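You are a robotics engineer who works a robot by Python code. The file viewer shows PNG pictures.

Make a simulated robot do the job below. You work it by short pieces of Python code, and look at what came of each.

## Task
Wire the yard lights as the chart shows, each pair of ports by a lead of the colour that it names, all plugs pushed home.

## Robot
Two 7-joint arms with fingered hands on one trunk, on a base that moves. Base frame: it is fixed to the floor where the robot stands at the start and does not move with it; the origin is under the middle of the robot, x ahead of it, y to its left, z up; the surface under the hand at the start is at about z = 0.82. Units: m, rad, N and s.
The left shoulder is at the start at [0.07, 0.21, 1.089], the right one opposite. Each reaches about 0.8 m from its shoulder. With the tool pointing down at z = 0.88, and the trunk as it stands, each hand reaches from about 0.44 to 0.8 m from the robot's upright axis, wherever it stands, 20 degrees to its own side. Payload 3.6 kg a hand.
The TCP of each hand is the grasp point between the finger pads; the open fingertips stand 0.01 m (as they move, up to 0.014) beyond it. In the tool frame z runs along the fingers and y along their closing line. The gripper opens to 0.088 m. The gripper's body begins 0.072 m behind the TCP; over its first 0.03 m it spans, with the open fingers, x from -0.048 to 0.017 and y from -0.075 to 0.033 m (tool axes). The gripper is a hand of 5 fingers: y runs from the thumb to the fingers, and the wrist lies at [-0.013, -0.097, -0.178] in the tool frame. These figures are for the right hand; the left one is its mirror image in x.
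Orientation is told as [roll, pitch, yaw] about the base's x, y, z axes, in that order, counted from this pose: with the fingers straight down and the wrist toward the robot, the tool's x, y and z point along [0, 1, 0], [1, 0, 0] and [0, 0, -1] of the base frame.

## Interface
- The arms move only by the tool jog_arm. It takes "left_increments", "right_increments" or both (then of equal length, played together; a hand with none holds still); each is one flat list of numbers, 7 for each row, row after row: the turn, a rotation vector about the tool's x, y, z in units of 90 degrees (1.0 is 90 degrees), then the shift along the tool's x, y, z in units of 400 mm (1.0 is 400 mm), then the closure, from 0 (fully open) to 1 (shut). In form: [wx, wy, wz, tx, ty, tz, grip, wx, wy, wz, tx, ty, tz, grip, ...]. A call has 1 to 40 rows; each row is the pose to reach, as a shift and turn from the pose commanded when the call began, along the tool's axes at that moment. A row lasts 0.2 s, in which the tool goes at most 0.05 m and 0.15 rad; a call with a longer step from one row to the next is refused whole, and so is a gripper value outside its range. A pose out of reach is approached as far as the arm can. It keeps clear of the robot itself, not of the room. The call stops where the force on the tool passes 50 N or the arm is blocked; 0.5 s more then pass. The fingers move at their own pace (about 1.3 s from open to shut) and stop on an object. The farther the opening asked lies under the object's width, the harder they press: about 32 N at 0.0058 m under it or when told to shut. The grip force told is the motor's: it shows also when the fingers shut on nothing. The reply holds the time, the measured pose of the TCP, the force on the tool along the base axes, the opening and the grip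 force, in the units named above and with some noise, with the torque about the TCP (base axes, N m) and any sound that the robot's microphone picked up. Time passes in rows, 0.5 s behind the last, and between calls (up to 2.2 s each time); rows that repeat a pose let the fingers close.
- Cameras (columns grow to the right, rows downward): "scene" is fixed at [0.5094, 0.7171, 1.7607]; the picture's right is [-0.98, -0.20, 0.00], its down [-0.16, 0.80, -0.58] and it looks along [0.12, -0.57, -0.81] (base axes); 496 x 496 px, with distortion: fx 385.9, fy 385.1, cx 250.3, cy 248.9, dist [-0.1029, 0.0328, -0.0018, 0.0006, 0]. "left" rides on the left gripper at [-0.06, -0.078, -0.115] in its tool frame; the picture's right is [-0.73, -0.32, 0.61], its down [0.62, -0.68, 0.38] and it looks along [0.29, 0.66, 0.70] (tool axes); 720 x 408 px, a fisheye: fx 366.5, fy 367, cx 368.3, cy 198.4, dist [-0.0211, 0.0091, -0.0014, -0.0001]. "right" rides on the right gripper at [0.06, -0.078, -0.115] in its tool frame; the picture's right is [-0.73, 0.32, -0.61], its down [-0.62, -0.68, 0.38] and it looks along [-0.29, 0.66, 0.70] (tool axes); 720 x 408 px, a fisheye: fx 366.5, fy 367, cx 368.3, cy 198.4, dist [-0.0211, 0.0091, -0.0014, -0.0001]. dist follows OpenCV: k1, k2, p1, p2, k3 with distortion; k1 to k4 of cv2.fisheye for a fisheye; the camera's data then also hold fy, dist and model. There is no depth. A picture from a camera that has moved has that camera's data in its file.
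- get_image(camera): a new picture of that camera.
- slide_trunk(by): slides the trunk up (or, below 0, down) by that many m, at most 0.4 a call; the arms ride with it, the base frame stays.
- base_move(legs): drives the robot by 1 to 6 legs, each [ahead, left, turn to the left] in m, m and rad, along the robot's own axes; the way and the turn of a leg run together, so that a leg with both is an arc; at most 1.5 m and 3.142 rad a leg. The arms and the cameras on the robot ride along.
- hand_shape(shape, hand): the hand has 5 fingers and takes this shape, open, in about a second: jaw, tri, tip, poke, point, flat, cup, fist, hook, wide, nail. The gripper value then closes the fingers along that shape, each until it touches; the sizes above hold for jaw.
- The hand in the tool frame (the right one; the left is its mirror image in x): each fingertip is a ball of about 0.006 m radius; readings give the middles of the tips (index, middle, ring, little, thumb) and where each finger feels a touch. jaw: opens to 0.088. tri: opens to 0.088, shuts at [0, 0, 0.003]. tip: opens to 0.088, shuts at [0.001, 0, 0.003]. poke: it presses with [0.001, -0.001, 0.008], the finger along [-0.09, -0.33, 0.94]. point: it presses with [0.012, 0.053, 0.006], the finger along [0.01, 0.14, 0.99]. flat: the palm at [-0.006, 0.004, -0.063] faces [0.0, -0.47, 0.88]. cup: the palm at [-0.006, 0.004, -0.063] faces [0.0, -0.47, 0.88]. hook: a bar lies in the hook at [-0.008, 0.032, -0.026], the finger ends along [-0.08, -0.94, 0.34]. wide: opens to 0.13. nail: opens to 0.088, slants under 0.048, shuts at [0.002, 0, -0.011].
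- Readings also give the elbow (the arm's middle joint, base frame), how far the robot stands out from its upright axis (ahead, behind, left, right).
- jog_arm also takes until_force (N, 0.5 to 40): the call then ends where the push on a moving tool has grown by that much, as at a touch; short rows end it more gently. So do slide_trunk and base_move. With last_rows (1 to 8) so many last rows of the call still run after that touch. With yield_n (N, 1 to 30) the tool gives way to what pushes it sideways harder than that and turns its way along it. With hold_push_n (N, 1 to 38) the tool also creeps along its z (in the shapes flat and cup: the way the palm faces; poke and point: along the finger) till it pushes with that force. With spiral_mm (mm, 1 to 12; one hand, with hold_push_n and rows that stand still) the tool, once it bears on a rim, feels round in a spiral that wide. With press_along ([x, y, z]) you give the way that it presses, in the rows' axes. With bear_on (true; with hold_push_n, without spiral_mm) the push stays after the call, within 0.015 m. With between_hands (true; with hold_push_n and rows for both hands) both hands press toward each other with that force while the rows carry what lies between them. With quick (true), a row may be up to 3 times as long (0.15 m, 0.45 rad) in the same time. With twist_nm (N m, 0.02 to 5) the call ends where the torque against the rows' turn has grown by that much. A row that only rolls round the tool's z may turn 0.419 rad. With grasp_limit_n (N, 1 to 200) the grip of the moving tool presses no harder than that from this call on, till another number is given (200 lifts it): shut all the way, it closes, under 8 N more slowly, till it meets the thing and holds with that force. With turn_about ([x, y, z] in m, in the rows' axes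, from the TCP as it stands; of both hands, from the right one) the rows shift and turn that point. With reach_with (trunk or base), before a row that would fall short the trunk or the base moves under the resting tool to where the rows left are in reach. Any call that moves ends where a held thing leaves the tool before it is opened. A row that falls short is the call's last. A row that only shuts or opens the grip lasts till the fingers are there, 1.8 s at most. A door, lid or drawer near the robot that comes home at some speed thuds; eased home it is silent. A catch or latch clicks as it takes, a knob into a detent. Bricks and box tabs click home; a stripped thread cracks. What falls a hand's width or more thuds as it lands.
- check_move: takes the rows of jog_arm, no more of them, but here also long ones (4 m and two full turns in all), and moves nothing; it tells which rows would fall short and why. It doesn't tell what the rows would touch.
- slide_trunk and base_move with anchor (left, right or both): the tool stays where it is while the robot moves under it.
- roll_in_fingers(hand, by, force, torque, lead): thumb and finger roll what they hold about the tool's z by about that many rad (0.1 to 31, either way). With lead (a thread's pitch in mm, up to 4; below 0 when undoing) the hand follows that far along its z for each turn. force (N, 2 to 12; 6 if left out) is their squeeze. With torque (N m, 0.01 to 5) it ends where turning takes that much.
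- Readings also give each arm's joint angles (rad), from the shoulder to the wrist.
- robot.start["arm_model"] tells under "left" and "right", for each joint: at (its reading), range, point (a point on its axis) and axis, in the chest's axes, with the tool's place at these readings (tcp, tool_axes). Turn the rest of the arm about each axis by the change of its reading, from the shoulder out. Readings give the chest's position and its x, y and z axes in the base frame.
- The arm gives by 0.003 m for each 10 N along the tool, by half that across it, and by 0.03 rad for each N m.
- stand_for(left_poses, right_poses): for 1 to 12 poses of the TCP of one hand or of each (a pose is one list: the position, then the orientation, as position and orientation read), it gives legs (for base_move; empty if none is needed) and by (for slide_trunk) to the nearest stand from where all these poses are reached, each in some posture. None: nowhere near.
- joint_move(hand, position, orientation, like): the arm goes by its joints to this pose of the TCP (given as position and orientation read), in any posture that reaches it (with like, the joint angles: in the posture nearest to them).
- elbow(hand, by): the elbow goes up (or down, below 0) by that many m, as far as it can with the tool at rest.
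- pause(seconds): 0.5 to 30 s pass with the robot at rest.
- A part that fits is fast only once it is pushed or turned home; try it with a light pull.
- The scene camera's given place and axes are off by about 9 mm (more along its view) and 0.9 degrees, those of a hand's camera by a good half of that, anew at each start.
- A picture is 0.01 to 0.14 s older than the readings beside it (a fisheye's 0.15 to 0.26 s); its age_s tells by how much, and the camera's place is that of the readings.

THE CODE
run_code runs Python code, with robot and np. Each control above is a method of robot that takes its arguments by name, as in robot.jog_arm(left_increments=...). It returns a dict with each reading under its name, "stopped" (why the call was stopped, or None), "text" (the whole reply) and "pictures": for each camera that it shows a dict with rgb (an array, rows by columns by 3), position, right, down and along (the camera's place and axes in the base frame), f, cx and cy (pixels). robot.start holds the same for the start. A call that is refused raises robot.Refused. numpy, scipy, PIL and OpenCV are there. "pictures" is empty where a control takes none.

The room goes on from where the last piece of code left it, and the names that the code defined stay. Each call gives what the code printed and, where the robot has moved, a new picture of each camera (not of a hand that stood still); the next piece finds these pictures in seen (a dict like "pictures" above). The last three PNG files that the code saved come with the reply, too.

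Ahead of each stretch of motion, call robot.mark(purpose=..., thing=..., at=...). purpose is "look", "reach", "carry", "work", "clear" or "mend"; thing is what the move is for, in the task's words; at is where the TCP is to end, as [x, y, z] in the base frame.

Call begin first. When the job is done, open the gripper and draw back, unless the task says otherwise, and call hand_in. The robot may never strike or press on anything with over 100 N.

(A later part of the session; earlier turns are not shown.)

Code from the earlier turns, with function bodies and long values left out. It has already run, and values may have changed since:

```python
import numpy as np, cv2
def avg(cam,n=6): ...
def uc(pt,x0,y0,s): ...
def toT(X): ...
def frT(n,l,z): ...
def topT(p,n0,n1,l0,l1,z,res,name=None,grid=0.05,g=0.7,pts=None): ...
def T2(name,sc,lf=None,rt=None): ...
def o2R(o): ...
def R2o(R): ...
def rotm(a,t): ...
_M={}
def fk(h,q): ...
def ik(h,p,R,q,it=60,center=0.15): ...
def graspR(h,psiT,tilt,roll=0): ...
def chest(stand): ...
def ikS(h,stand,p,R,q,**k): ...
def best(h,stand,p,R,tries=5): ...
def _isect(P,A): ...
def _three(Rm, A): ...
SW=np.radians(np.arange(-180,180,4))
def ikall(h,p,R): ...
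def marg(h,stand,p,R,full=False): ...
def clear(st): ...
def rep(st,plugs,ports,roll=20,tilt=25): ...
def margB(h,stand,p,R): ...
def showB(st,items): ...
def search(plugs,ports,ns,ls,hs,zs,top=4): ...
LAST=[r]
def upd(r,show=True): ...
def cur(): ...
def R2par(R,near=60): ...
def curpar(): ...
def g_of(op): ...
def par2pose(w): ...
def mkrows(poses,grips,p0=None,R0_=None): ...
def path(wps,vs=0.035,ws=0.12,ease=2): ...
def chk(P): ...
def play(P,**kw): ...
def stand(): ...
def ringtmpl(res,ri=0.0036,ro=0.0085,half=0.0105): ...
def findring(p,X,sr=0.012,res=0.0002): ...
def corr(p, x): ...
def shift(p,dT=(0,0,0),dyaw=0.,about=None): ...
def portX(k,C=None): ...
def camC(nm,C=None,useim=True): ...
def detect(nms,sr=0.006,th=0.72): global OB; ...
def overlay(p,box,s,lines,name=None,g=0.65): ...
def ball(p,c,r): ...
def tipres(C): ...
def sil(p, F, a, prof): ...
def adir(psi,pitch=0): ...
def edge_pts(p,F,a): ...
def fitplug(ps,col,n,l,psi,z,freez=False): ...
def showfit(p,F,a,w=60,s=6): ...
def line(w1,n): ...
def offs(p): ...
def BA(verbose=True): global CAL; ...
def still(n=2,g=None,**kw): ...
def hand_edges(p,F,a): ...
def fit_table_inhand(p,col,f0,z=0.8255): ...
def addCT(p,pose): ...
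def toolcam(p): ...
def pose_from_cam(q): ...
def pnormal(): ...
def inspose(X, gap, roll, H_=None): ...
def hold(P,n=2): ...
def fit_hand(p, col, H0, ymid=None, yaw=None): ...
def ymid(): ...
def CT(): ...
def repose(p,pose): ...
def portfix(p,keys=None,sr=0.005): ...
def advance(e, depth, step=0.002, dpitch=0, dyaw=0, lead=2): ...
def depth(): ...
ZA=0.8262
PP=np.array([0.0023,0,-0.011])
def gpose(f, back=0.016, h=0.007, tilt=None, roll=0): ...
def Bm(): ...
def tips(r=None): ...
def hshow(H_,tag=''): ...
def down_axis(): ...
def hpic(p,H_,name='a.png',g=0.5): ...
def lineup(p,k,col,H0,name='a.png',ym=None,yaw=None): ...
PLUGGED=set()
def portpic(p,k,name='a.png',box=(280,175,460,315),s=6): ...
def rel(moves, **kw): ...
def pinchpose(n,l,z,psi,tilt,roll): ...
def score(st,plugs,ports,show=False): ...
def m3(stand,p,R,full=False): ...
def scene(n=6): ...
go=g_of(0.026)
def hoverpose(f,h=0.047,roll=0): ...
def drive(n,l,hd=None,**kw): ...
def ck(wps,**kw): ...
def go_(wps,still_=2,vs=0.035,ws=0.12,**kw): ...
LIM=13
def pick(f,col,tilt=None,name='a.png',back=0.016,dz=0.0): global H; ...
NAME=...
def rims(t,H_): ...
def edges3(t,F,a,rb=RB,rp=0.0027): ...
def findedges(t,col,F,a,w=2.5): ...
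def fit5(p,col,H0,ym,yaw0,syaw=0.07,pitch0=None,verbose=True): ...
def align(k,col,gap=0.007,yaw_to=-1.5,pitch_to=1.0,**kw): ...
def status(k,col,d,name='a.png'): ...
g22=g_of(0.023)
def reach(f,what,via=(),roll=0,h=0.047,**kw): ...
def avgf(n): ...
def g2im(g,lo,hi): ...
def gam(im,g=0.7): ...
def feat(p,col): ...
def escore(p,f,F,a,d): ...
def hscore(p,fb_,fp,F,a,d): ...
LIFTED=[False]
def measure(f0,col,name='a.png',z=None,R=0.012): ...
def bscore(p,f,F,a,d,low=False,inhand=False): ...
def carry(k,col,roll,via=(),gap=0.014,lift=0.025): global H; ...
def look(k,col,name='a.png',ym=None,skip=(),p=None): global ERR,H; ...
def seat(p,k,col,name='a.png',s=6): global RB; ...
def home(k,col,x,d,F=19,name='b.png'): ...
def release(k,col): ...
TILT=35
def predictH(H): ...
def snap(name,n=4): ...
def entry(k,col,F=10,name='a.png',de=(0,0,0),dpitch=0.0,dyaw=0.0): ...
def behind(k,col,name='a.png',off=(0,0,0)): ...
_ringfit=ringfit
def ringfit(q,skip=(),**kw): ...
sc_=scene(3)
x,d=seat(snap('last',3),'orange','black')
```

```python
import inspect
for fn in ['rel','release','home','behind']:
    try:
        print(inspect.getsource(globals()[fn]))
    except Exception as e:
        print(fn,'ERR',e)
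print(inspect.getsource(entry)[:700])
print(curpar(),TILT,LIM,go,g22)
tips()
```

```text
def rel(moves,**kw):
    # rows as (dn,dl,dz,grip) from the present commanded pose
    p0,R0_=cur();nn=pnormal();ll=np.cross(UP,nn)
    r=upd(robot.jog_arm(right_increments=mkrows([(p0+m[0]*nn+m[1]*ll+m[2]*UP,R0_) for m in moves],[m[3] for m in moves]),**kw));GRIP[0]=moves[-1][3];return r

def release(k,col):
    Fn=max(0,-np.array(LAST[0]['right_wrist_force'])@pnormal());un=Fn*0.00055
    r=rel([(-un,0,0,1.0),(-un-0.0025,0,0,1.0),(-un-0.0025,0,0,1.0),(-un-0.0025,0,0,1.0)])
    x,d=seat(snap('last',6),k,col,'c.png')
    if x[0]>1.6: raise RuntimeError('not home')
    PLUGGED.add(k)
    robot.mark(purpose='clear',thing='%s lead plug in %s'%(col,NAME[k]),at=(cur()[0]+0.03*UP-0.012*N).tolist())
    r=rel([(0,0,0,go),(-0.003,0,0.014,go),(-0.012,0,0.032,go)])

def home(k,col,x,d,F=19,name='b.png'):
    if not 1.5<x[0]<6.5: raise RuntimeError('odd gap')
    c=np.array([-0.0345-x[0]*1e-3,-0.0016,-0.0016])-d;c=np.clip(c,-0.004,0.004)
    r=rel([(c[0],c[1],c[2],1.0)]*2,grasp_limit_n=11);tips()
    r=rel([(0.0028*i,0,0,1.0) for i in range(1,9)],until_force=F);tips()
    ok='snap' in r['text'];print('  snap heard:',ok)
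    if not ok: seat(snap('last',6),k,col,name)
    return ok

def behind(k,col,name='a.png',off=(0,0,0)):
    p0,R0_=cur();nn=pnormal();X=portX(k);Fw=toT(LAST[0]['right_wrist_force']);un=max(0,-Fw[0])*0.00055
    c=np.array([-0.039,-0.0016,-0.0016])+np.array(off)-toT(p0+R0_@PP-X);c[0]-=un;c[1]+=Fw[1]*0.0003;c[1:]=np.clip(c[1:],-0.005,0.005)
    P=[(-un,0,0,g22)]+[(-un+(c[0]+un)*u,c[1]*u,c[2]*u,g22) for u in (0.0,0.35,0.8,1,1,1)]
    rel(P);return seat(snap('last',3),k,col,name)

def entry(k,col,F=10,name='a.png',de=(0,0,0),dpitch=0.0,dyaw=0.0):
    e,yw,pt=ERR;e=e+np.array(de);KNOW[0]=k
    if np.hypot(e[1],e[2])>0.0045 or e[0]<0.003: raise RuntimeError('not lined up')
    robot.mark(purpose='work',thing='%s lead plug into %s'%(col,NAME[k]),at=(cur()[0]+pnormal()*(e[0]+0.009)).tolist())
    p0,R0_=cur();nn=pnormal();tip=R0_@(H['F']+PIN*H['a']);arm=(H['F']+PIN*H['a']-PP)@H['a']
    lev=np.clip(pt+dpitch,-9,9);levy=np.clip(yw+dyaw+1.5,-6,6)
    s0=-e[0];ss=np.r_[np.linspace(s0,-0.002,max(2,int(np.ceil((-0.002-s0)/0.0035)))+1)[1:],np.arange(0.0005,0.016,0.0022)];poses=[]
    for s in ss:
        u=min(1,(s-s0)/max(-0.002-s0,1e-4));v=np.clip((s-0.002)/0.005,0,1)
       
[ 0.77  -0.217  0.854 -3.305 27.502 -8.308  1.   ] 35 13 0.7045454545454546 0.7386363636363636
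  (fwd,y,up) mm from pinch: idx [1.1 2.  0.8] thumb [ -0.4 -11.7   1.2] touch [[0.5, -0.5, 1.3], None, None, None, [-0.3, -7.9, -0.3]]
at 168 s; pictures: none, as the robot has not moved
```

```python
robot.mark(purpose='work',thing='black lead plug into '+NAME['orange'],at=(cur()[0]+pnormal()*0.008).tolist())
r=rel([(0.0028*i,0,0.0003*i,1.0) for i in range(1,9)],until_force=19);tips()
ok='snap' in r['text'];print('snap',ok)
if ok: release('orange','black')
else: print(seat(snap('last',6),'orange','black','b.png'))
```

```text
t 169.9 stop stopped in row 8 (right hand): the force on the tool changed by as much as was asked; the commanded pose now lies on the row's line, as far along as the tool got T [0.7753, -0.2179, 0.8562] F(n,l,z) [-9.5 -2.9  0. ] M [ 0.02 -0.1   0.01] open 0.0004 gf 10.8 q [ 0.06  0.47  1.08  0.88 -0.5  -0.58  1.5 ]
   ["right joints allow a turn about the tool's z of: [0.873, -1.396]", 'heard: snap', "stopped in row 8 (right hand): the force on the tool changed by as much as was asked; the commanded pose now lies on the row's line, as far along as the tool got"]
  (fwd,y,up) mm from pinch: idx [1.1 2.  0.8] thumb [ -2.  -12.3  -0.3] touch [[2.5, -1.1, -0.4], None, None, None, [-1.4, -8.2, -0.1]]
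snap True
t 170.8 stop None T [0.7736, -0.2168, 0.8544] F(n,l,z) [ 3.4 -0.5 -0.9] M [ 0.02  0.02 -0.05] open 0.0 gf 11.0 q [ 0.04  0.46  1.08  0.92 -0.48 -0.6   1.48]
   ["right joints allow a turn about the tool's z of: [1.047, -1.396]"]
  ringfit shift (n,l,z) mm [ 1.3 -0.4  0.7] {'orange': 0.47}
  seat orange gap 0.4 mm, off 0.7 mm, angle -1.1 deg, score 0.76
  pinch - port (n,l,z) mm [-36.5  -2.1   0. ]
t 172.5 stop None T [0.7596, -0.2151, 0.887] F(n,l,z) [-0.7 -0.3  1. ] M [-0.01 -0.    0.02] open 0.0268 gf 0.0 q [-0.03  0.4   1.1   1.14 -0.37 -0.73  1.38]
   ["right joints allow a turn about the tool's z of: [1.396, -1.745]"]
at 173 s; pictures: scene, right, c.png
```

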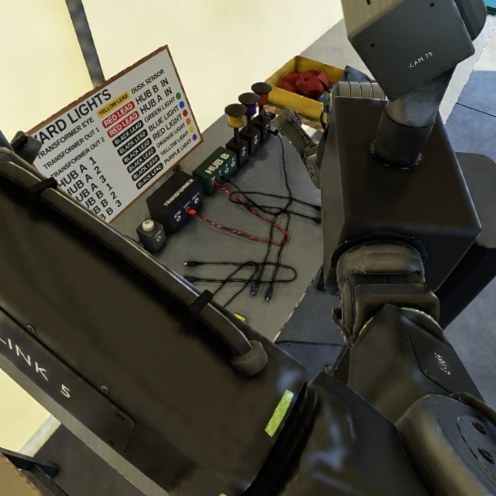

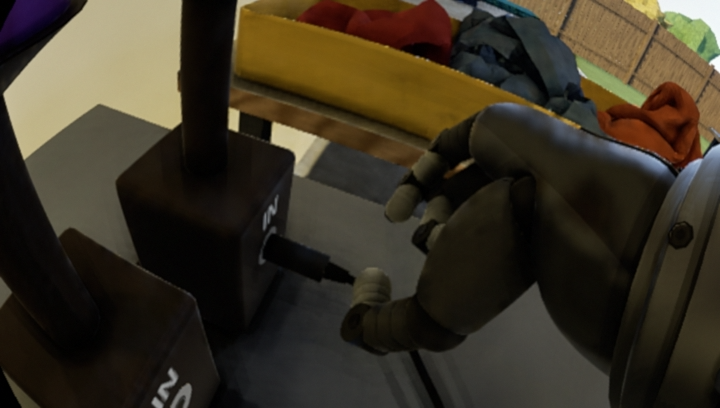

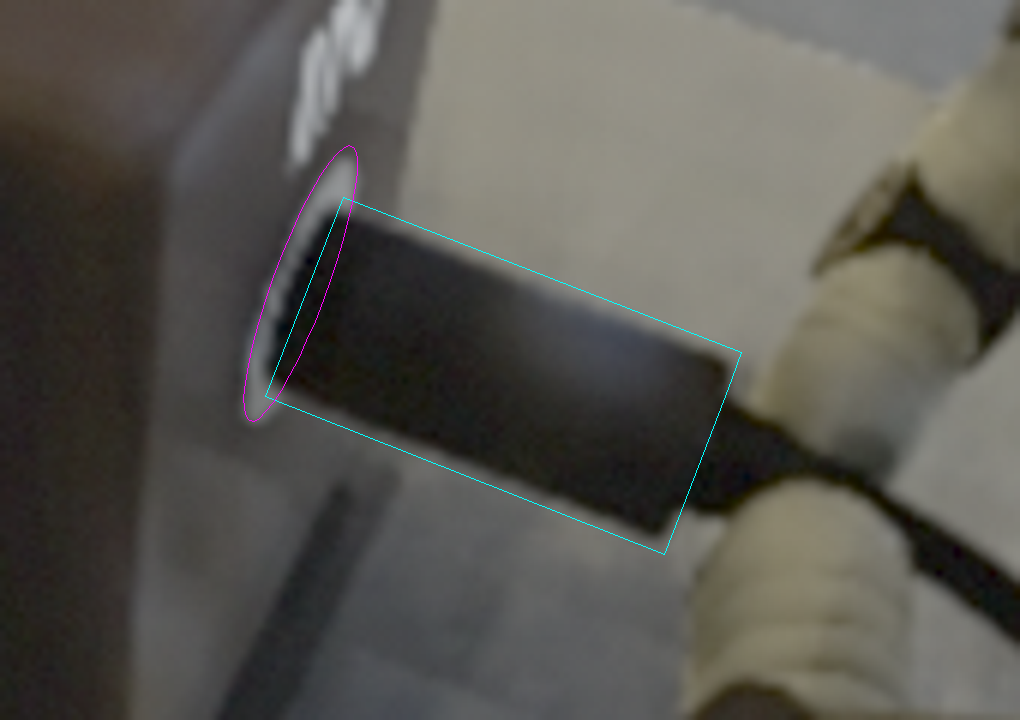

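```python
c=scene(6)
topT(c,0.33,0.9,-0.3,0.55,ZA,0.0008,'a.png')
```

```text
at 173 s; pictures: a.png
```

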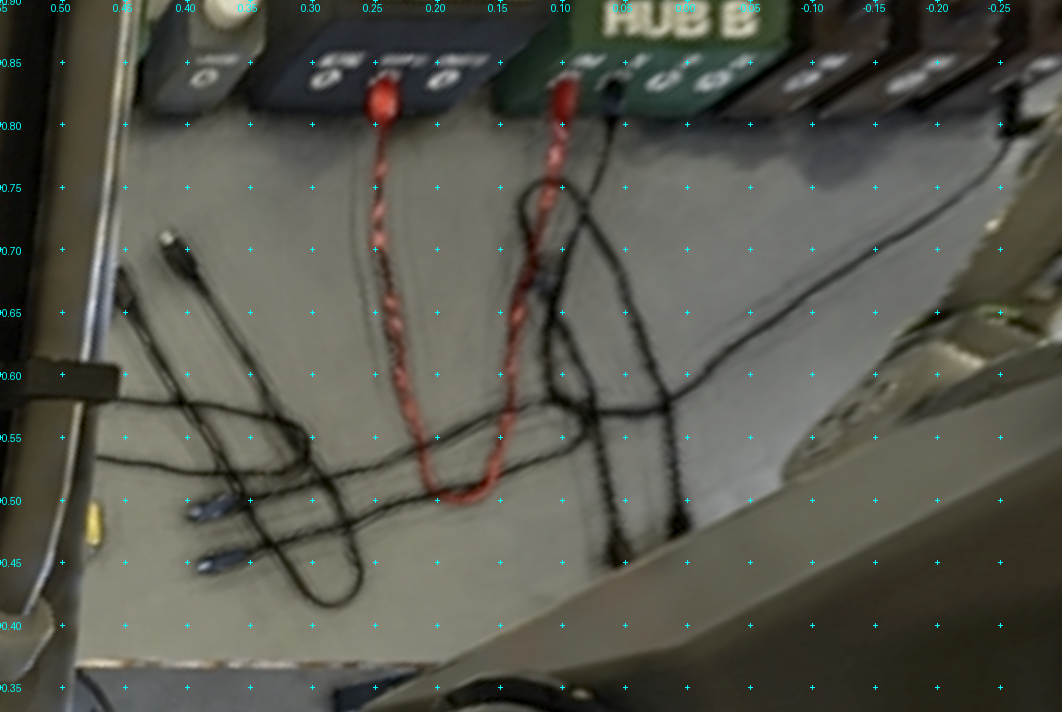

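```python
TILT=30
f0=np.array([0.463,0.003,188.])
via=[(0.69,-0.16,0.90,35,30,0),(0.59,-0.06,0.90,115,30,0)]
P=ck([np.r_[v,go] for v in via]+[hoverpose(f0)]);print(None if P is None else len(P))
st=stand()
for v in via+[hoverpose(f0),gpose(f0)]:
    print(np.round(v,3),m3(st,*par2pose(np.r_[v[:6],0]),True))
```

```text
31 right hand would fall short: row 29, 30, 31 (row 29: the arm would meet the robot's body; short by 0.004 m and 2.513 rad; another posture of the arm reaches the last pose; with reach_with the robot looks for a place from which the rows are in reach)
None
[ 0.69 -0.16  0.9  35.   30.    0.  ] (np.float64(0.6635939262793715), array([-0.488,  0.336,  1.133,  1.398,  0.875, -0.725,  0.352]))
[  0.59  -0.06   0.9  115.    30.     0.  ] (np.float64(0.3115482013198192), array([-0.794,  1.514, -0.863,  1.16 , -2.308, -1.102, -2.082]))
[  0.511   0.002   0.856 188.     30.      0.      0.705] (np.float64(0.3243040150302723), array([-0.453,  1.38 , -0.734,  1.272,  2.525, -1.089, -2.044]))
[  0.475   0.005   0.816 188.     30.      0.      0.705] (np.float64(0.37282916587306625), array([-0.414,  1.264, -0.812,  1.199,  2.49 , -1.039, -2.092]))
at 173 s; pictures: scene
```

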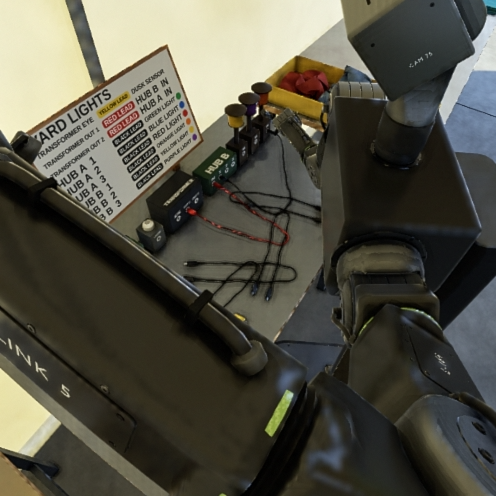

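```python
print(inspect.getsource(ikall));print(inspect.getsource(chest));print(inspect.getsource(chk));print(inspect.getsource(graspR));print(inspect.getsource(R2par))
print([ (np.round(j['range'],2)) for j in robot.start['arm_model']['right']['joints']] if 'joints' in robot.start['arm_model']['right'] else robot.start['arm_model']['right'])
print(stand())
```

```text
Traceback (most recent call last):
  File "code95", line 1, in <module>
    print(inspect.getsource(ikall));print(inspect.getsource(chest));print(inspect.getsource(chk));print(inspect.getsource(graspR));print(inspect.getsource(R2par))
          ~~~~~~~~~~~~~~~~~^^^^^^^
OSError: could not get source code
at 173 s; pictures: none, as the robot has not moved
```

```python
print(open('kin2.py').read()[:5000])
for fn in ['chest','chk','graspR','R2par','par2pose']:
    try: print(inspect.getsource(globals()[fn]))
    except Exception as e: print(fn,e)
print(stand())
```

```text
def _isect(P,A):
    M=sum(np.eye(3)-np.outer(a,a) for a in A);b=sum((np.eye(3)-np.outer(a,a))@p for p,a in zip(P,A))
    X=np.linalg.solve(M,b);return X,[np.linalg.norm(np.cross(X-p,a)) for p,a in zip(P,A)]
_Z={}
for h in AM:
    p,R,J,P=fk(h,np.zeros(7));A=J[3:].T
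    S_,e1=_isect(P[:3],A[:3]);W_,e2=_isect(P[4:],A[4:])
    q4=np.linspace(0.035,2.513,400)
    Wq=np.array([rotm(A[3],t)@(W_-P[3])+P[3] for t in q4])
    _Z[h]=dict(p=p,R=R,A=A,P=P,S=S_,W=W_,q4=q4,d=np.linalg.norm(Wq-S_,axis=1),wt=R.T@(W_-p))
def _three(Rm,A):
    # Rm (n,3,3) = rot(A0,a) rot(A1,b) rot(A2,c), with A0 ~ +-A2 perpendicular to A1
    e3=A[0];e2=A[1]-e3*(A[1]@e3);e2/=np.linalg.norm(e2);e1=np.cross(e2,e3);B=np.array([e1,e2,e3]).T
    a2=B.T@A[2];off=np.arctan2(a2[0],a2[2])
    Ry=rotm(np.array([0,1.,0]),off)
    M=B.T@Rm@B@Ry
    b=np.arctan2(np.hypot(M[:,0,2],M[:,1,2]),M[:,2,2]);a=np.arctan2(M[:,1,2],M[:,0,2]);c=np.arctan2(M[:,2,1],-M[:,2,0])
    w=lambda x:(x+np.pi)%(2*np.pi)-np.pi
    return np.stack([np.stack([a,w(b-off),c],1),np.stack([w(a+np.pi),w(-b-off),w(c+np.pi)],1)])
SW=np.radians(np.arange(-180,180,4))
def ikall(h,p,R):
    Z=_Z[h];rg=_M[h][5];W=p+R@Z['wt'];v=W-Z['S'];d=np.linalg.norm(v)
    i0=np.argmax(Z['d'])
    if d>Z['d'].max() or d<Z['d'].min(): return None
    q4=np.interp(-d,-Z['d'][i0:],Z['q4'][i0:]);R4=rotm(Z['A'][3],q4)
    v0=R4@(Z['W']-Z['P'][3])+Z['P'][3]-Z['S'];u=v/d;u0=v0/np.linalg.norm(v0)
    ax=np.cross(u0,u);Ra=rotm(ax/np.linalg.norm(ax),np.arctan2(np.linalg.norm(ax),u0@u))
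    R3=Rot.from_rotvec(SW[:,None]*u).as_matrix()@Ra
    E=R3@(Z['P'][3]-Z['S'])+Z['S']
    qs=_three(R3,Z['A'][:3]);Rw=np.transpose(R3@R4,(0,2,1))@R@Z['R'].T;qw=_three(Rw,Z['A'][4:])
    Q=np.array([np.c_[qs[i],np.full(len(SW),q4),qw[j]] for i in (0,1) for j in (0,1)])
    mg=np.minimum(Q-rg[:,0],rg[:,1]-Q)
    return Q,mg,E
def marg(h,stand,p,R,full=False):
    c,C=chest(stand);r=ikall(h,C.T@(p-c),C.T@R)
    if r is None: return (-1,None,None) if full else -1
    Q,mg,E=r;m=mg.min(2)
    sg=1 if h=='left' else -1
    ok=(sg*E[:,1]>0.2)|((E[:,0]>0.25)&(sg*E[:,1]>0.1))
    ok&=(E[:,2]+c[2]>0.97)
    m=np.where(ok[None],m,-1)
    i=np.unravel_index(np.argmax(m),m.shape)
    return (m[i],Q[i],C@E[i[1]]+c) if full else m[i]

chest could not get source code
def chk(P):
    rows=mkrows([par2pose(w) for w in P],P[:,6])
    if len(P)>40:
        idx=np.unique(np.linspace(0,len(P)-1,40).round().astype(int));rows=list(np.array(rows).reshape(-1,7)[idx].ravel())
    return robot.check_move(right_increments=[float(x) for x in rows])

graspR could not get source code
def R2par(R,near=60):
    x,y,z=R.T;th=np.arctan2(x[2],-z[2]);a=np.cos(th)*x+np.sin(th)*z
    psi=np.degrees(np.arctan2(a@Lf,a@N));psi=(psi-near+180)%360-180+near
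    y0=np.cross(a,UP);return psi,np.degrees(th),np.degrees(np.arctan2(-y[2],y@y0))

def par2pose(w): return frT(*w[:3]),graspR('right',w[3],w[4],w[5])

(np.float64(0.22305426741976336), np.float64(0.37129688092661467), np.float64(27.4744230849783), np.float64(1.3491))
at 173 s; pictures: none, as the robot has not moved
```

```python
print(_M['right'][5].round(2))
def fam(st,w,thr=0.05):
    c,C=chest(st);p,R=par2pose(np.r_[w[:6],0]);r=ikall('right',C.T@(p-c),C.T@R)
    if r is None: print('none');return
    Q,mg,E=r
    for b in range(4):
        m=mg[b].min(1);ok=m>thr
        if ok.any():
            idx=np.where(ok)[0];segs=np.split(idx,np.where(np.diff(idx)>1)[0]+1)
            for s in segs:
                i=s[m[s].argmax()]
                print('  br',b,'sw',np.degrees(SW[s[[0,-1]]]).round(),'best',m[i].round(2),Q[b][i].round(2),'E',E[i].round(2))
st=stand()
for w in [curpar(),(0.69,-0.16,0.90,35,30,0),(0.63,-0.1,0.90,80,30,0),(0.59,-0.06,0.90,115,30,0),(0.54,-0.02,0.88,150,30,0),hoverpose(f0),gpose(f0)]:
    print(np.round(w[:6],3));fam(st,np.array(w))
```

```text
[[-1.15  2.97]
 [-0.4   2.57]
 [-2.57  2.57]
 [ 0.03  2.51]
 [-2.86  2.86]
 [-1.41  1.41]
 [-3.    3.  ]]
[ 0.76  -0.215  0.887 -3.362 27.387 -8.193]
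  br 0 sw [-84. -84.] best 0.06 [ 2.9   1.76  2.32  1.14 -2.8   0.74 -0.1 ] E [ 0.07 -0.51 -0.08]
  br 1 sw [4. 4.] best 0.06 [ 2.79  2.51 -2.49  1.14 -0.16 -0.83  1.91] E [ 0.01 -0.41 -0.23]
  br 2 sw [-108.  -84.] best 0.16 [ 0.97  1.37 -2.37  1.14 -2.7   0.66  0.23] E [ 0.12 -0.51 -0.06]
  br 2 sw [ 36. 116.] best 0.22 [ 0.42  0.32  1.66  1.14  2.65  0.52 -2.47] E [ 0.18 -0.33 -0.26]
  br 3 sw [-108. -108.] best 0.09 [ 0.97  1.37 -2.37  1.14  0.44 -0.66 -2.91] E [ 0.12 -0.51 -0.06]
  br 3 sw [-76. 164.] best 0.75 [ 0.11  0.35  1.28  1.14 -0.43 -0.66  1.16] E [ 0.11 -0.34 -0.28]
[ 0.69 -0.16  0.9  35.   30.    0.  ]
  br 0 sw [-112. -108.] best 0.61 [-0.51  1.6  -1.11  1.4   2.26  0.7   1.02] E [ 0.07 -0.52 -0.02]
  br 0 sw [-28. -20.] best 0.08 [ 2.15  2.45 -2.48  1.4  -2.35  0.25 -1.94] E [-0.11 -0.42 -0.14]
  br 1 sw [-112. -108.] best 0.64 [-0.51  1.6  -1.11  1.4  -0.89 -0.7  -2.12] E [ 0.07 -0.52 -0.02]
  br 1 sw [-28. -20.] best 0.08 [ 2.15  2.45 -2.48  1.4   0.8  -0.25  1.2 ] E [-0.11 -0.42 -0.14]
  br 2 sw [-112. -112.] best 0.33 [2.63 1.54 2.03 1.4  2.26 0.7  1.02] E [ 0.07 -0.52 -0.02]
  br 2 sw [-36.  40.] best 0.45 [-0.69  0.45  0.94  1.4  -2.2   0.54 -2.55] E [-0.09 -0.36 -0.22]
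  br 2 sw [ 80. 100.] best 0.16 [ 0.18  0.26  1.78  1.4  -2.68  1.16  2.84] E [ 0.11 -0.32 -0.29]
  br 3 sw [-112. -112.] best 0.33 [ 2.63  1.54  2.03  1.4  -0.89 -0.7  -2.12] E [ 0.07 -0.52 -0.02]
  br 3 sw [-36. 164.] best 0.66 [-0.49  0.34  1.13  1.4   0.88 -0.72  0.35] E [-0.05 -0.34 -0.25]
[ 0.63 -0.1   0.9  80.   30.    0.  ]
  br 0 sw [-112. -112.] best 0.1 [2.08 1.61 2.47 1.26 1.41 0.99 1.12] E [ 0.05 -0.52 -0.03]
  br 0 sw [-28. -16.] best 0.1 [ 2.11  2.46 -2.44  1.26 -0.83  0.69  2.31] E [-0.12 -0.42 -0.14]
  br 1 sw [-112. -112.] best 0.1 [ 2.08  1.61  2.47  1.26 -1.73 -0.99 -2.02] E [ 0.05 -0.52 -0.03]
  br 1 sw [-28. -16.] best 0.1 [ 2.11  2.46 -2.44  1.26  2.31 -0.69 -0.83] E [-0.12 -0.42 -0.14]
  br 2 sw [-116. -112.] best 0.38 [ 0.34  1.54 -2.13  1.26  1.47  1.03  1.11] E [ 0.06 -0.52 -0.04]
  br 2 sw [-28.  48.] best 0.4 [-0.75  0.47  1.01  1.26 -1.41  0.99  2.51] E [-0.1  -0.37 -0.2 ]
  br 3 sw [-116. -112.] best 0.38 [ 0.34  1.54 -2.13  1.26 -1.67 -1.03 -2.03] E [ 0.06 -0.52 -0.04]
  br 3 sw [-28.  48.] best 0.4 [-0.75  0.47  1.01  1.26  1.73 -0.99 -0.63] E [-0.1  -0.37 -0.2 ]
[  0.59  -0.06   0.9  115.    30.     0.  ]
  br 0 sw [-108. -108.] best 0.29 [2.35 1.63 2.28 1.16 0.83 1.1  1.06] E [ 0.05 -0.52 -0.04]
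  br 0 sw [-24.  -4.] best 0.13 [ 2.21  2.42 -2.43  1.16 -0.99  1.17  1.98] E [-0.09 -0.43 -0.15]
  br 1 sw [-108. -108.] best 0.29 [ 2.35  1.63  2.28  1.16 -2.31 -1.1  -2.08] E [ 0.05 -0.52 -0.04]
  br 1 sw [-24.  -4.] best 0.13 [ 2.21  2.42 -2.43  1.16  2.15 -1.17 -1.16] E [-0.09 -0.43 -0.15]
  br 2 sw [-116. -108.] best 0.31 [-0.79  1.51 -0.86  1.16  0.83  1.1   1.06] E [ 0.05 -0.52 -0.04]
  br 2 sw [-36.   4.] best 0.22 [-0.93  0.73  0.71  1.16 -0.99  1.17  1.98] E [-0.09 -0.43 -0.15]
  br 3 sw [-116. -108.] best 0.31 [-0.79  1.51 -0.86  1.16 -2.31 -1.1  -2.08] E [ 0.05 -0.52 -0.04]
  br 3 sw [-36.   4.] best 0.22 [-0.93  0.73  0.71  1.16  2.15 -1.17 -1.16] E [-0.09 -0.43 -0.15]
[  0.54  -0.02   0.88 150.    30.     0.  ]
  br 0 sw [-104. -100.] best 0.25 [2.5  1.67 2.31 1.19 0.2  1.07 0.99] E [ 0.05 -0.51 -0.05]
  br 2 sw [-112.  -32.] best 0.34 [-0.64  1.47 -0.83  1.19  0.2   1.07  0.99] E [ 0.05 -0.51 -0.05]
  br 3 sw [-112. -108.] best 0.15 [ 0.63  1.48 -2.26  1.19 -2.71 -1.11 -2.28] E [ 0.08 -0.51 -0.05]
  br 3 sw [-72. -32.] best 0.16 [-0.99  0.96  0.35  1.19  2.29 -1.25 -1.59] E [-0.06 -0.47 -0.12]
[  0.511   0.002   0.856 188.     30.      0.   ]
  br 0 sw [-92. -88.] best 0.16 [ 2.69  1.76  2.41  1.27 -0.62  1.09  1.1 ] E [ 0.05 -0.51 -0.08]
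  br 1 sw [-92. -88.] best 0.16 [ 2.69  1.76  2.41  1.27  2.52 -1.09 -2.04] E [ 0.05 -0.51 -0.08]
  br 2 sw [-112.  -56.] best 0.4 [ 0.52  1.42 -1.92  1.27 -0.31  1.01  0.92] E [ 0.09 -0.51 -0.07]
  br 3 sw [-100.  -56.] best 0.32 [-0.45  1.38 -0.73  1.27  2.52 -1.09 -2.04] E [ 0.05 -0.51 -0.08]
[  0.475   0.005   0.816 188.     30.      0.   ]
  br 0 sw [-88. -80.] best 0.24 [ 2.73  1.88  2.33  1.2  -0.65  1.04  1.05] E [ 0.04 -0.5  -0.11]
  br 1 sw [-88. -80.] best 0.24 [ 2.73  1.88  2.33  1.2   2.49 -1.04 -2.09] E [ 0.04 -0.5  -0.11]
  br 2 sw [-120.  -48.] best 0.47 [ 0.41  1.31 -1.96  1.2  -0.16  0.94  0.78] E [ 0.1 -0.5 -0.1]
  br 3 sw [-100.  -48.] best 0.37 [-0.41  1.26 -0.81  1.2   2.49 -1.04 -2.09] E [ 0.04 -0.5  -0.11]
at 173 s; pictures: none, as the robot has not moved
```

```python
hv=hoverpose(f0);gp=gpose(f0,h=0.0105)
def tst(via,extra=()):
    P=path([np.r_[v,go] for v in via]+[hv]+list(extra));t=chk(P)['text'].split('\n')[0];print(len(P),t[:260]);return P
tst([(0.69,-0.16,0.90,35,30,0),(0.59,-0.06,0.90,115,30,0)],[gp])
tst([(0.66,-0.12,0.90,35,30,0),(0.53,-0.0,0.90,100,30,0)],[gp])
tst([(0.66,-0.12,0.90,35,30,0),(0.53,0.03,0.92,100,20,0)],[gp])
tst([(0.68,-0.12,0.90,35,30,0),(0.6,0.05,0.92,120,30,0)],[gp])
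tst([(0.68,-0.12,0.90,35,30,0),(0.58,-0.03,0.90,115,20,-15)],[gp])
tst([(0.68,-0.12,0.90,35,30,0),(0.58,-0.03,0.90,115,30,20)],[gp])
hv2=hv.copy();hv2[3]-=360;gp2=gp.copy();gp2[3]-=360
P=path([np.r_[v,go] for v in [(0.66,-0.15,0.9,-40,30,0),(0.56,-0.06,0.9,-110,30,0)]]+[hv2,gp2]);print(len(P),chk(P)['text'][:300])
```

```text
32 right hand would fall short: row 28, 29, 30, 31, 32 (row 28: the arm would meet the robot's body; short by 0.007 m and 3.805 rad; another posture of the arm reaches the last pose; with reach_with the robot looks for a place from which the rows are in reach)
32 right hand would fall short: row 28, 29, 30, 31, 32 (row 28: the arm would meet the robot's body; short by 0.003 m and 3.944 rad; another posture of the arm reaches the last pose; with reach_with the robot looks for a place from which the rows are in reach)
32 right hand would fall short: row 28, 29, 30, 31, 32 (row 28: the arm would meet the robot's body; short by 0.004 m and 2.67 rad; another posture of the arm reaches the last pose; with reach_with the robot looks for a place from which the rows are in reach)
32 right hand would fall short: row 28, 29, 30, 31, 32 (row 28: the arm would meet the robot's body; short by 0.01 m and 3.91 rad; another posture of the arm reaches the last pose; with reach_with the robot looks for a place from which the rows are in reach)
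33 right hand would fall short: row 29, 30, 31, 32, 33 (row 29: the arm would meet the robot's body; short by 0.005 m and 3.892 rad; another posture of the arm reaches the last pose; with reach_with the robot looks for a place from which the rows are in reach)
33 right hand would fall short: row 29, 30, 31, 32, 33 (row 29: the arm would meet the robot's body; short by 0.004 m and 2.583 rad; another posture of the arm reaches the last pose; with reach_with the robot looks for a place from which the rows are in reach)
29 right hand would fall short: row 27, 28, 29 (row 27: joint 3, 6 at its end (1 is at the shoulder); short by 0.035 m and 0.035 rad; another posture of the arm reaches the last pose; with reach_with the robot looks for a place from which the rows are in reach)
right fingertips at the last pose, as now
at 173 s; pictures: scene
```

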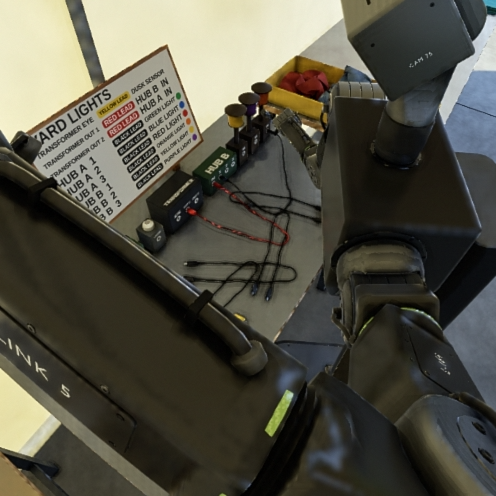

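```python
def tostand(w,st):
    # pose w as seen from stand st, re-expressed for the present stand
    s0=stand();d=np.radians(s0[2]-st[2]);v=np.array(w[:2])-np.array(st[:2])
    o=np.array(w,float).copy();o[0]=s0[0]+v[0]*np.cos(d)-v[1]*np.sin(d);o[1]=s0[1]+v[0]*np.sin(d)+v[1]*np.cos(d);o[2]+=s0[3]-st[3];o[3]+=s0[2]-st[2];return o
def chkfrom(st,wps,show=True):
    W=[tostand(np.r_[w[:6],go],st) for w in wps];P=path(W,vs=0.05,ws=0.15);t=chk(P)['text'].split('\n')[0]
    if show: print(np.round(st,2),len(P),t[:200])
    return t.startswith('every')
base=[(0.68,-0.12,0.90,35,30,0),(0.58,-0.03,0.90,115,30,0)]
s0=stand()
for ps in (160,170,175,180):
    f=np.array([0.463,0.003,ps]);print(ps,end=' ');chkfrom(s0,base+[hoverpose(f),gpose(f)])
for st in [(0.223,0.3,27.5,1.35),(0.223,0.22,27.5,1.35),(0.223,0.15,27.5,1.35),(0.15,0.3,27.5,1.35),(0.15,0.22,27.5,1.35),(0.223,0.371,27.5,1.28),(0.223,0.371,15,1.35),(0.223,0.3,10,1.35),(0.223,0.371,40,1.35)]:
    chkfrom(st,base+[hv,gp])
```

```text
160 [ 0.22  0.37 27.47  1.35] 23 every row is in reach
170 [ 0.22  0.37 27.47  1.35] 24 every row is in reach
175 [ 0.22  0.37 27.47  1.35] 25 every row is in reach
180 [ 0.22  0.37 27.47  1.35] 25 right hand would fall short: row 23, 24, 25 (row 23: the arm would meet the robot's body; short by 0.014 m and 2.531 rad; another posture of the arm reaches the last pose; with reach_with the robot lo
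[ 0.22  0.3  27.5   1.35] 26 right hand would fall short: row 23, 24, 25, 26 (row 23: the arm would meet the robot's body; short by 0.008 m and 4.049 rad; another posture of the arm reaches the last pose; with reach_with the robo
[ 0.22  0.22 27.5   1.35] 27 right hand would fall short: row 24, 25, 26, 27 (row 24: the arm would meet the robot's body; short by 0.007 m and 3.002 rad; another posture of the arm reaches the last pose; with reach_with the robo
[ 0.22  0.15 27.5   1.35] 28 right hand would fall short: row 25 (row 25: the arm would meet the robot's body; short by 0.006 m and 3.194 rad; another posture of the arm reaches the last pose; with reach_with the robot looks for 
[ 0.15  0.3  27.5   1.35] 26 right hand would fall short: row 23, 24, 25, 26 (row 23: the arm would meet the robot's body; short by 0.008 m and 3.875 rad; another posture of the arm reaches the last pose; with reach_with the robo
[ 0.15  0.22 27.5   1.35] 27 right hand would fall short: row 24, 25, 26, 27 (row 24: the arm would meet the robot's body; short by 0.006 m and 2.985 rad; another posture of the arm reaches the last pose; with reach_with the robo
[ 0.22  0.37 27.5   1.28] 26 right hand would fall short: row 21, 22, 23, 24, 25, 26 (row 21: joint 1, 6 at its end (1 is at the shoulder); short by 0.005 m and 0.157 rad; another posture of the arm reaches the last pose; with re
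[ 0.22  0.37 15.    1.35] 28 right hand would fall short: row 23, 24, 25, 26, 27, 28 (row 23: the arm would meet the robot's body; short by 0.004 m and 3.875 rad; another posture of the arm reaches the last pose; with reach_with 
[ 0.22  0.3  10.    1.35] 29 right hand would fall short: row 24, 25, 26, 27, 28, 29 (row 24: the arm would meet the robot's body; short by 0.003 m and 3.072 rad; another posture of the arm reaches the last pose; with reach_with 
[ 0.22  0.37 40.    1.35] 26 every row is in reach
at 173 s; pictures: scene
```

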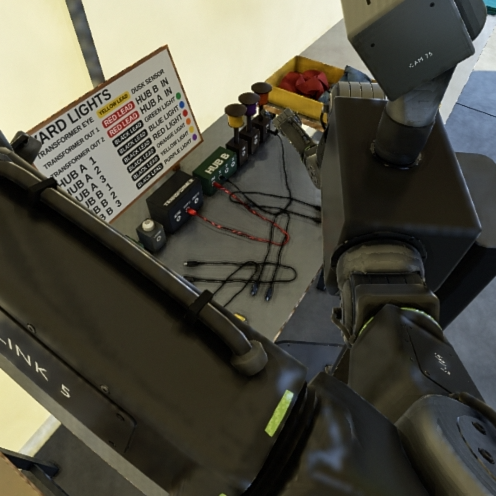

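```python
_mkrows0=mkrows
def mkrows(poses,grips,*a,**k):
    r=np.array(_mkrows0(poses,grips,*a,**k),float).reshape(-1,7);prev=np.zeros(3)
    for i in range(len(r)):
        v=r[i,:3];n=np.linalg.norm(v)
        if n>1e-6:
            alt=v-4*v/n
            if np.linalg.norm(alt-prev)<np.linalg.norm(v-prev): r[i,:3]=alt
        prev=r[i,:3].copy()
    return [float(x) for x in r.ravel()]
P=tst([(0.69,-0.16,0.90,35,30,0),(0.59,-0.06,0.90,115,30,0)],[gp])
f=np.array([0.463,0.003,200]);chkfrom(stand(),base+[hoverpose(f),gpose(f)])
chkfrom(stand(),base+[hv,gp,(0.48,0.0,0.86,188,30,0),(0.58,0.0,0.90,110,30,0),(0.70,0.03,0.89,20,30,15),(0.76,0.045,0.856,-5,28,26)])
```

```text
32 every row is in reach
[ 0.22  0.37 27.47  1.35] 28 every row is in reach
[ 0.22  0.37 27.47  1.35] 50 every row is in reach
at 173 s; pictures: scene
```

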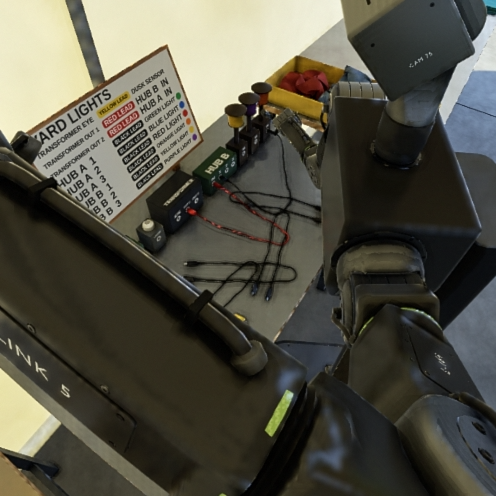

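```python
reach(f0,'black lead plug',via=[(0.69,-0.16,0.90,35,30,0),(0.59,-0.06,0.90,115,30,0)])
f=measure(f0,'black')
```

```text
t 179.2 stop None T [0.512, 0.0005, 0.8551] F(n,l,z) [ 0.3 -0.3 -0.4] M [-0.01 -0.03  0.01] open 0.0267 gf 0.0 q [-0.78  1.19 -0.13  1.27  2.18 -1.24 -1.89]
   ["right joints allow a turn about the tool's z of: [2.443, -0.349]"]
plug [0.4613, 0.006, 184.6002, 0.8262] score 0.60
at 179 s; pictures: scene, right, a.png
```

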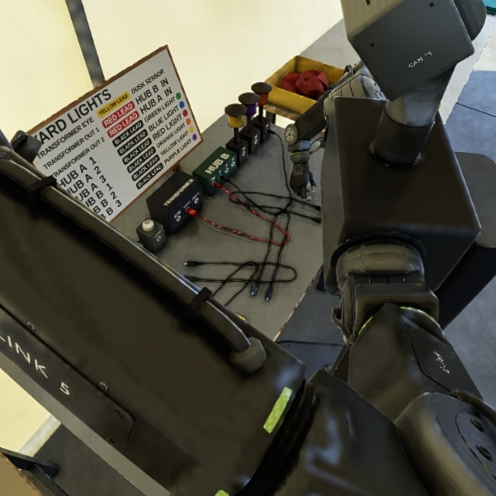

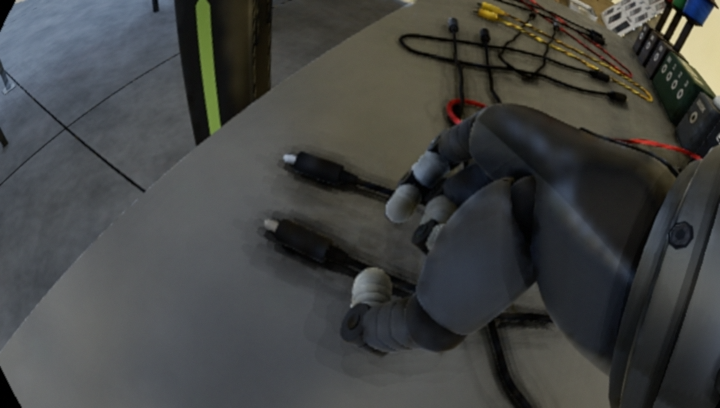

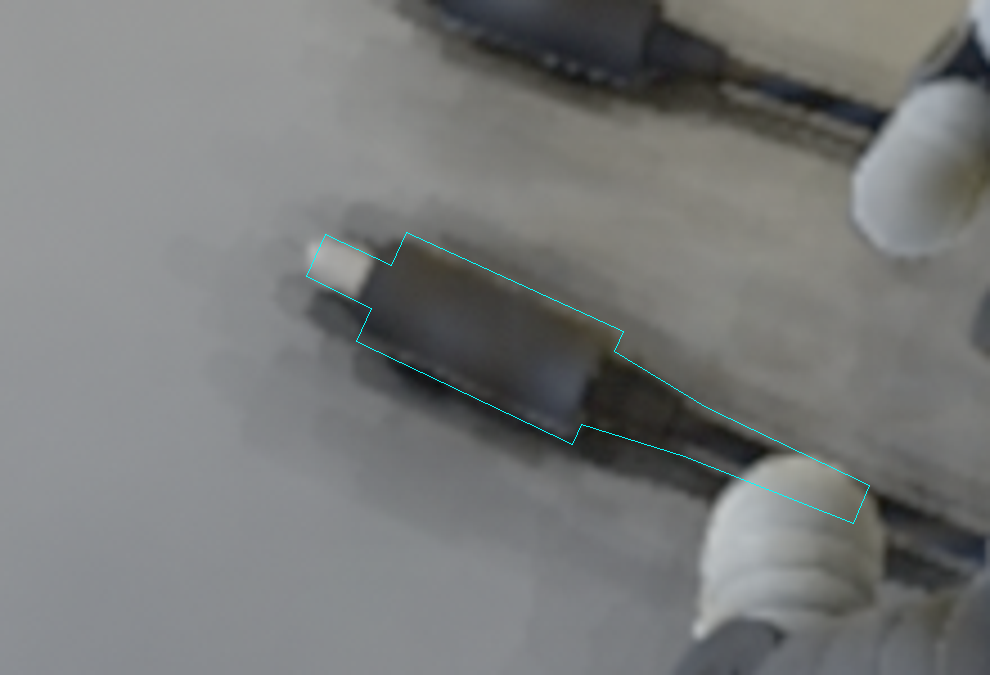

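```python
LIFTED[0]=False; H=pick(f,'black',back=0.016)
```

```text
t 180.8 stop None T [0.4718, 0.0087, 0.8181] F(n,l,z) [ 0.9  0.  -0.1] M [0.01 0.03 0.  ] open 0.0267 gf 0.1 q [-0.74  1.07 -0.18  1.22  2.13 -1.19 -1.91]
   ["right joints allow a turn about the tool's z of: [0.698, -1.571]"]
t 183.2 stop None T [0.472, 0.0073, 0.8164] F(n,l,z) [-0.  -0.2 -0.6] M [-0.02 -0.01 -0.02] open 0.0075 gf 5.8 q [-0.74  1.06 -0.18  1.22  2.12 -1.19 -1.91]
   ["right joints allow a turn about the tool's z of: [0.698, -1.571]"]
  (fwd,y,up) mm from pinch: idx [ 1.3  7.8 -0.4] thumb [ -1.2 -13.1   1.3] touch [[1.0, 3.8, -0.5], None, None, None, [-0.0, -9.7, 0.2]]
  pinch height 7.5
on table front (fwd,y,up) [16.4 -3.8 -0.9] at tips [ 0.  -1.  -0.9] pitch 0.0 yaw -9.7 score 0.58
at 183 s; pictures: scene, right, a.png
```

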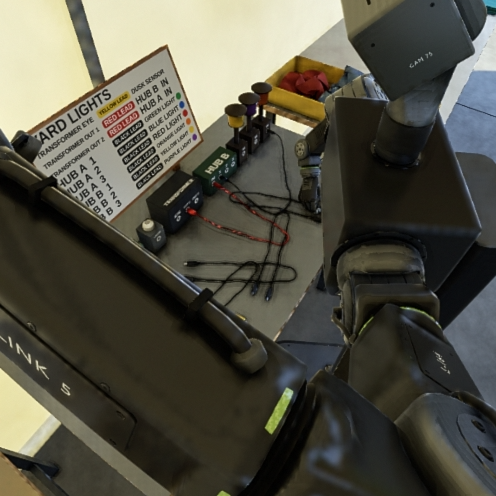

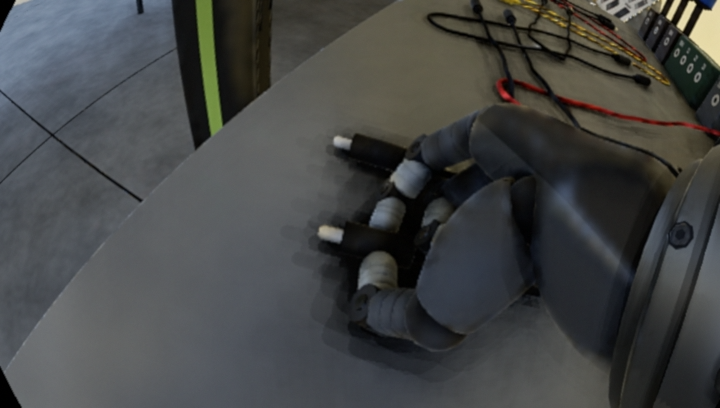

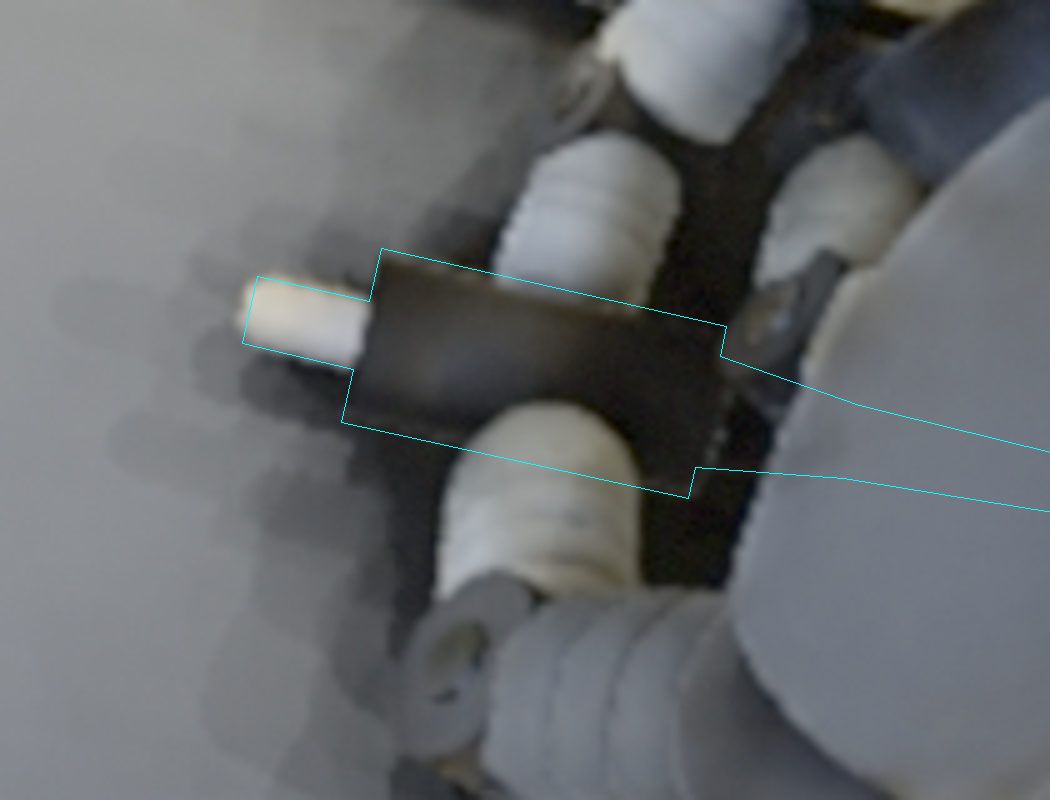

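```python
carry('B2','black',26,via=[(0.53,0.01,0.88,135,30,0),(0.63,0.03,0.885,55,30,8)])
```

```text
t 188.6 stop None T [0.5973, 0.023, 0.8842] F(n,l,z) [ 0.5  0.2 -0.1] M [-0.01 -0.   -0.02] open 0.0061 gf 6.0 q [-0.94  0.3   0.75  1.76  1.49 -0.68 -0.22]
   ["right joints allow a turn about the tool's z of: [3.316, -1.571]"]
t 192.8 stop None T [0.7739, 0.057, 0.8537] F(n,l,z) [ 0.3 -0.1 -0.4] M [-0.01 -0.01  0.  ] open 0.0052 gf 5.4 q [-0.19  0.31  0.55  1.6   0.1  -1.3   1.93]
   ["right joints allow a turn about the tool's z of: [0.175, -6.283]"]
  (fwd,y,up) mm from pinch: idx [1.  8.1 0. ] thumb [ -0.2 -13.4  -0.1] touch [[1.9, 3.7, -1.1], None, None, None, [-0.2, -7.3, -0.7]]
  fit5 fwd 16.8 y -2.2 up -1.8 pitch 5.7(0.6) yaw -6.0(0.5) dr -0.96 dl -0.01 cost 25 edges 0.92
  ringfit shift (n,l,z) mm [-0.4 -0.6 -0.4] {'B2': 0.92, 'B3': 0.96, 'yellow': 0.85}
  port - tip (n,l,z) mm [13.2 -0.2  2.8] axis yaw -1.8 pitch 0.8 hand [-8.  22.9 25.7]
at 193 s; pictures: scene, right, a.png
```

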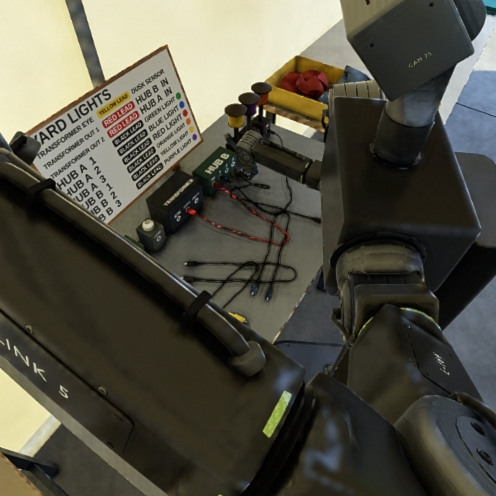

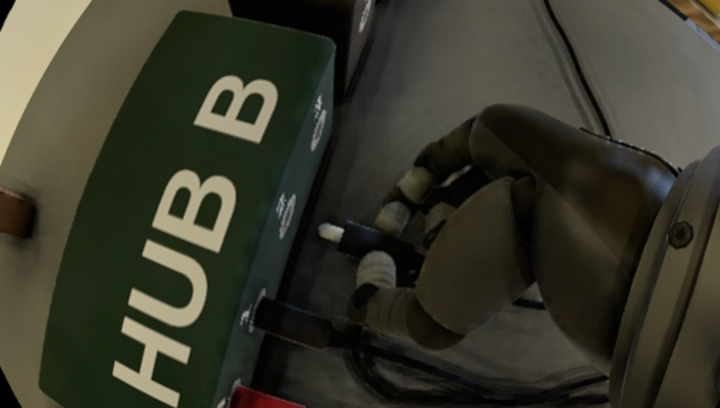

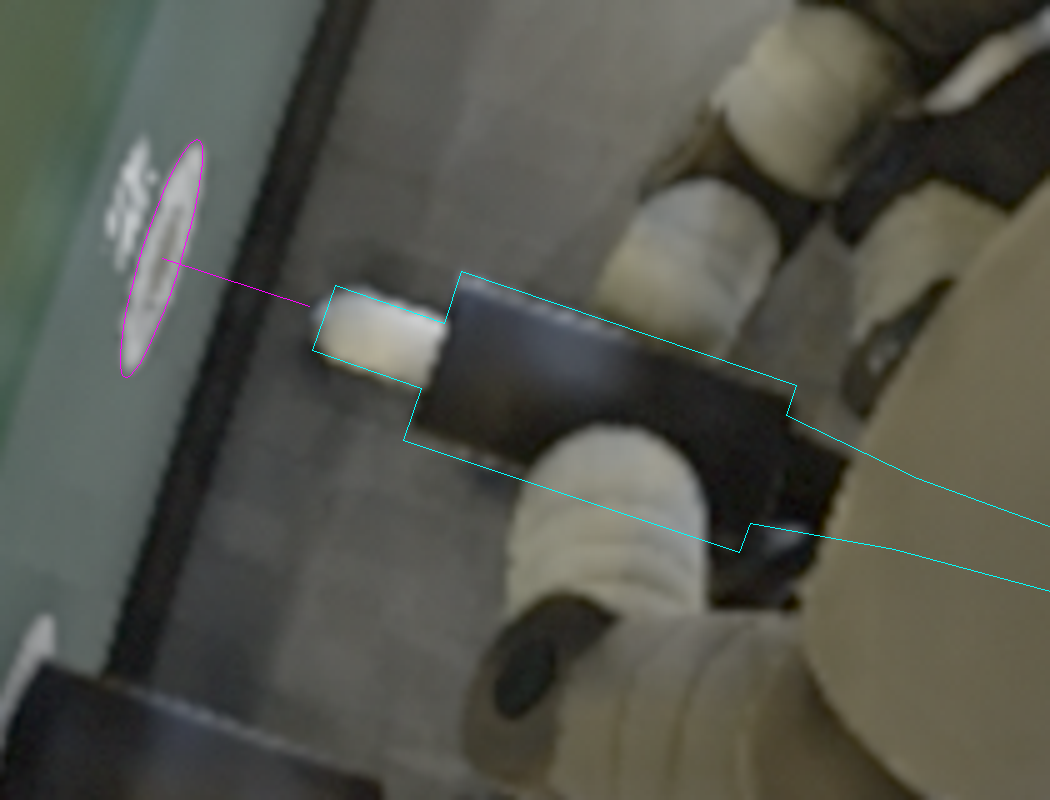

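```python
align('B2','black',pitch_to=1.5)
```

```text
t 193.8 stop None T [0.7797, 0.0558, 0.8575] F(n,l,z) [0.7 0.7 0.9] M [ 0.01 -0.01  0.01] open 0.0058 gf 5.4 q [-0.18  0.32  0.55  1.59  0.09 -1.29  1.93]
   ["right joints allow a turn about the tool's z of: [0.175, -6.283]"]
  (fwd,y,up) mm from pinch: idx [1.  8.1 0. ] thumb [ -0.2 -13.4  -0.1] touch [[1.1, 4.1, -0.7], None, None, None, [1.2, -8.0, -0.8]]
  fit5 fwd 16.6 y -2.3 up -2.1 pitch 3.7(2.1) yaw -2.1(1.4) dr -0.97 dl -0.17 cost 7 edges 0.88
  ringfit shift (n,l,z) mm [-0.2  1.1 -0.5] {'B2': 0.86, 'B3': 0.92, 'yellow': 0.9}
  port - tip (n,l,z) mm [7.6 0.3 0.6] axis yaw -4.4 pitch -1.8 hand [-7.5 23.9 25.7]
at 194 s; pictures: scene, right, a.png
```

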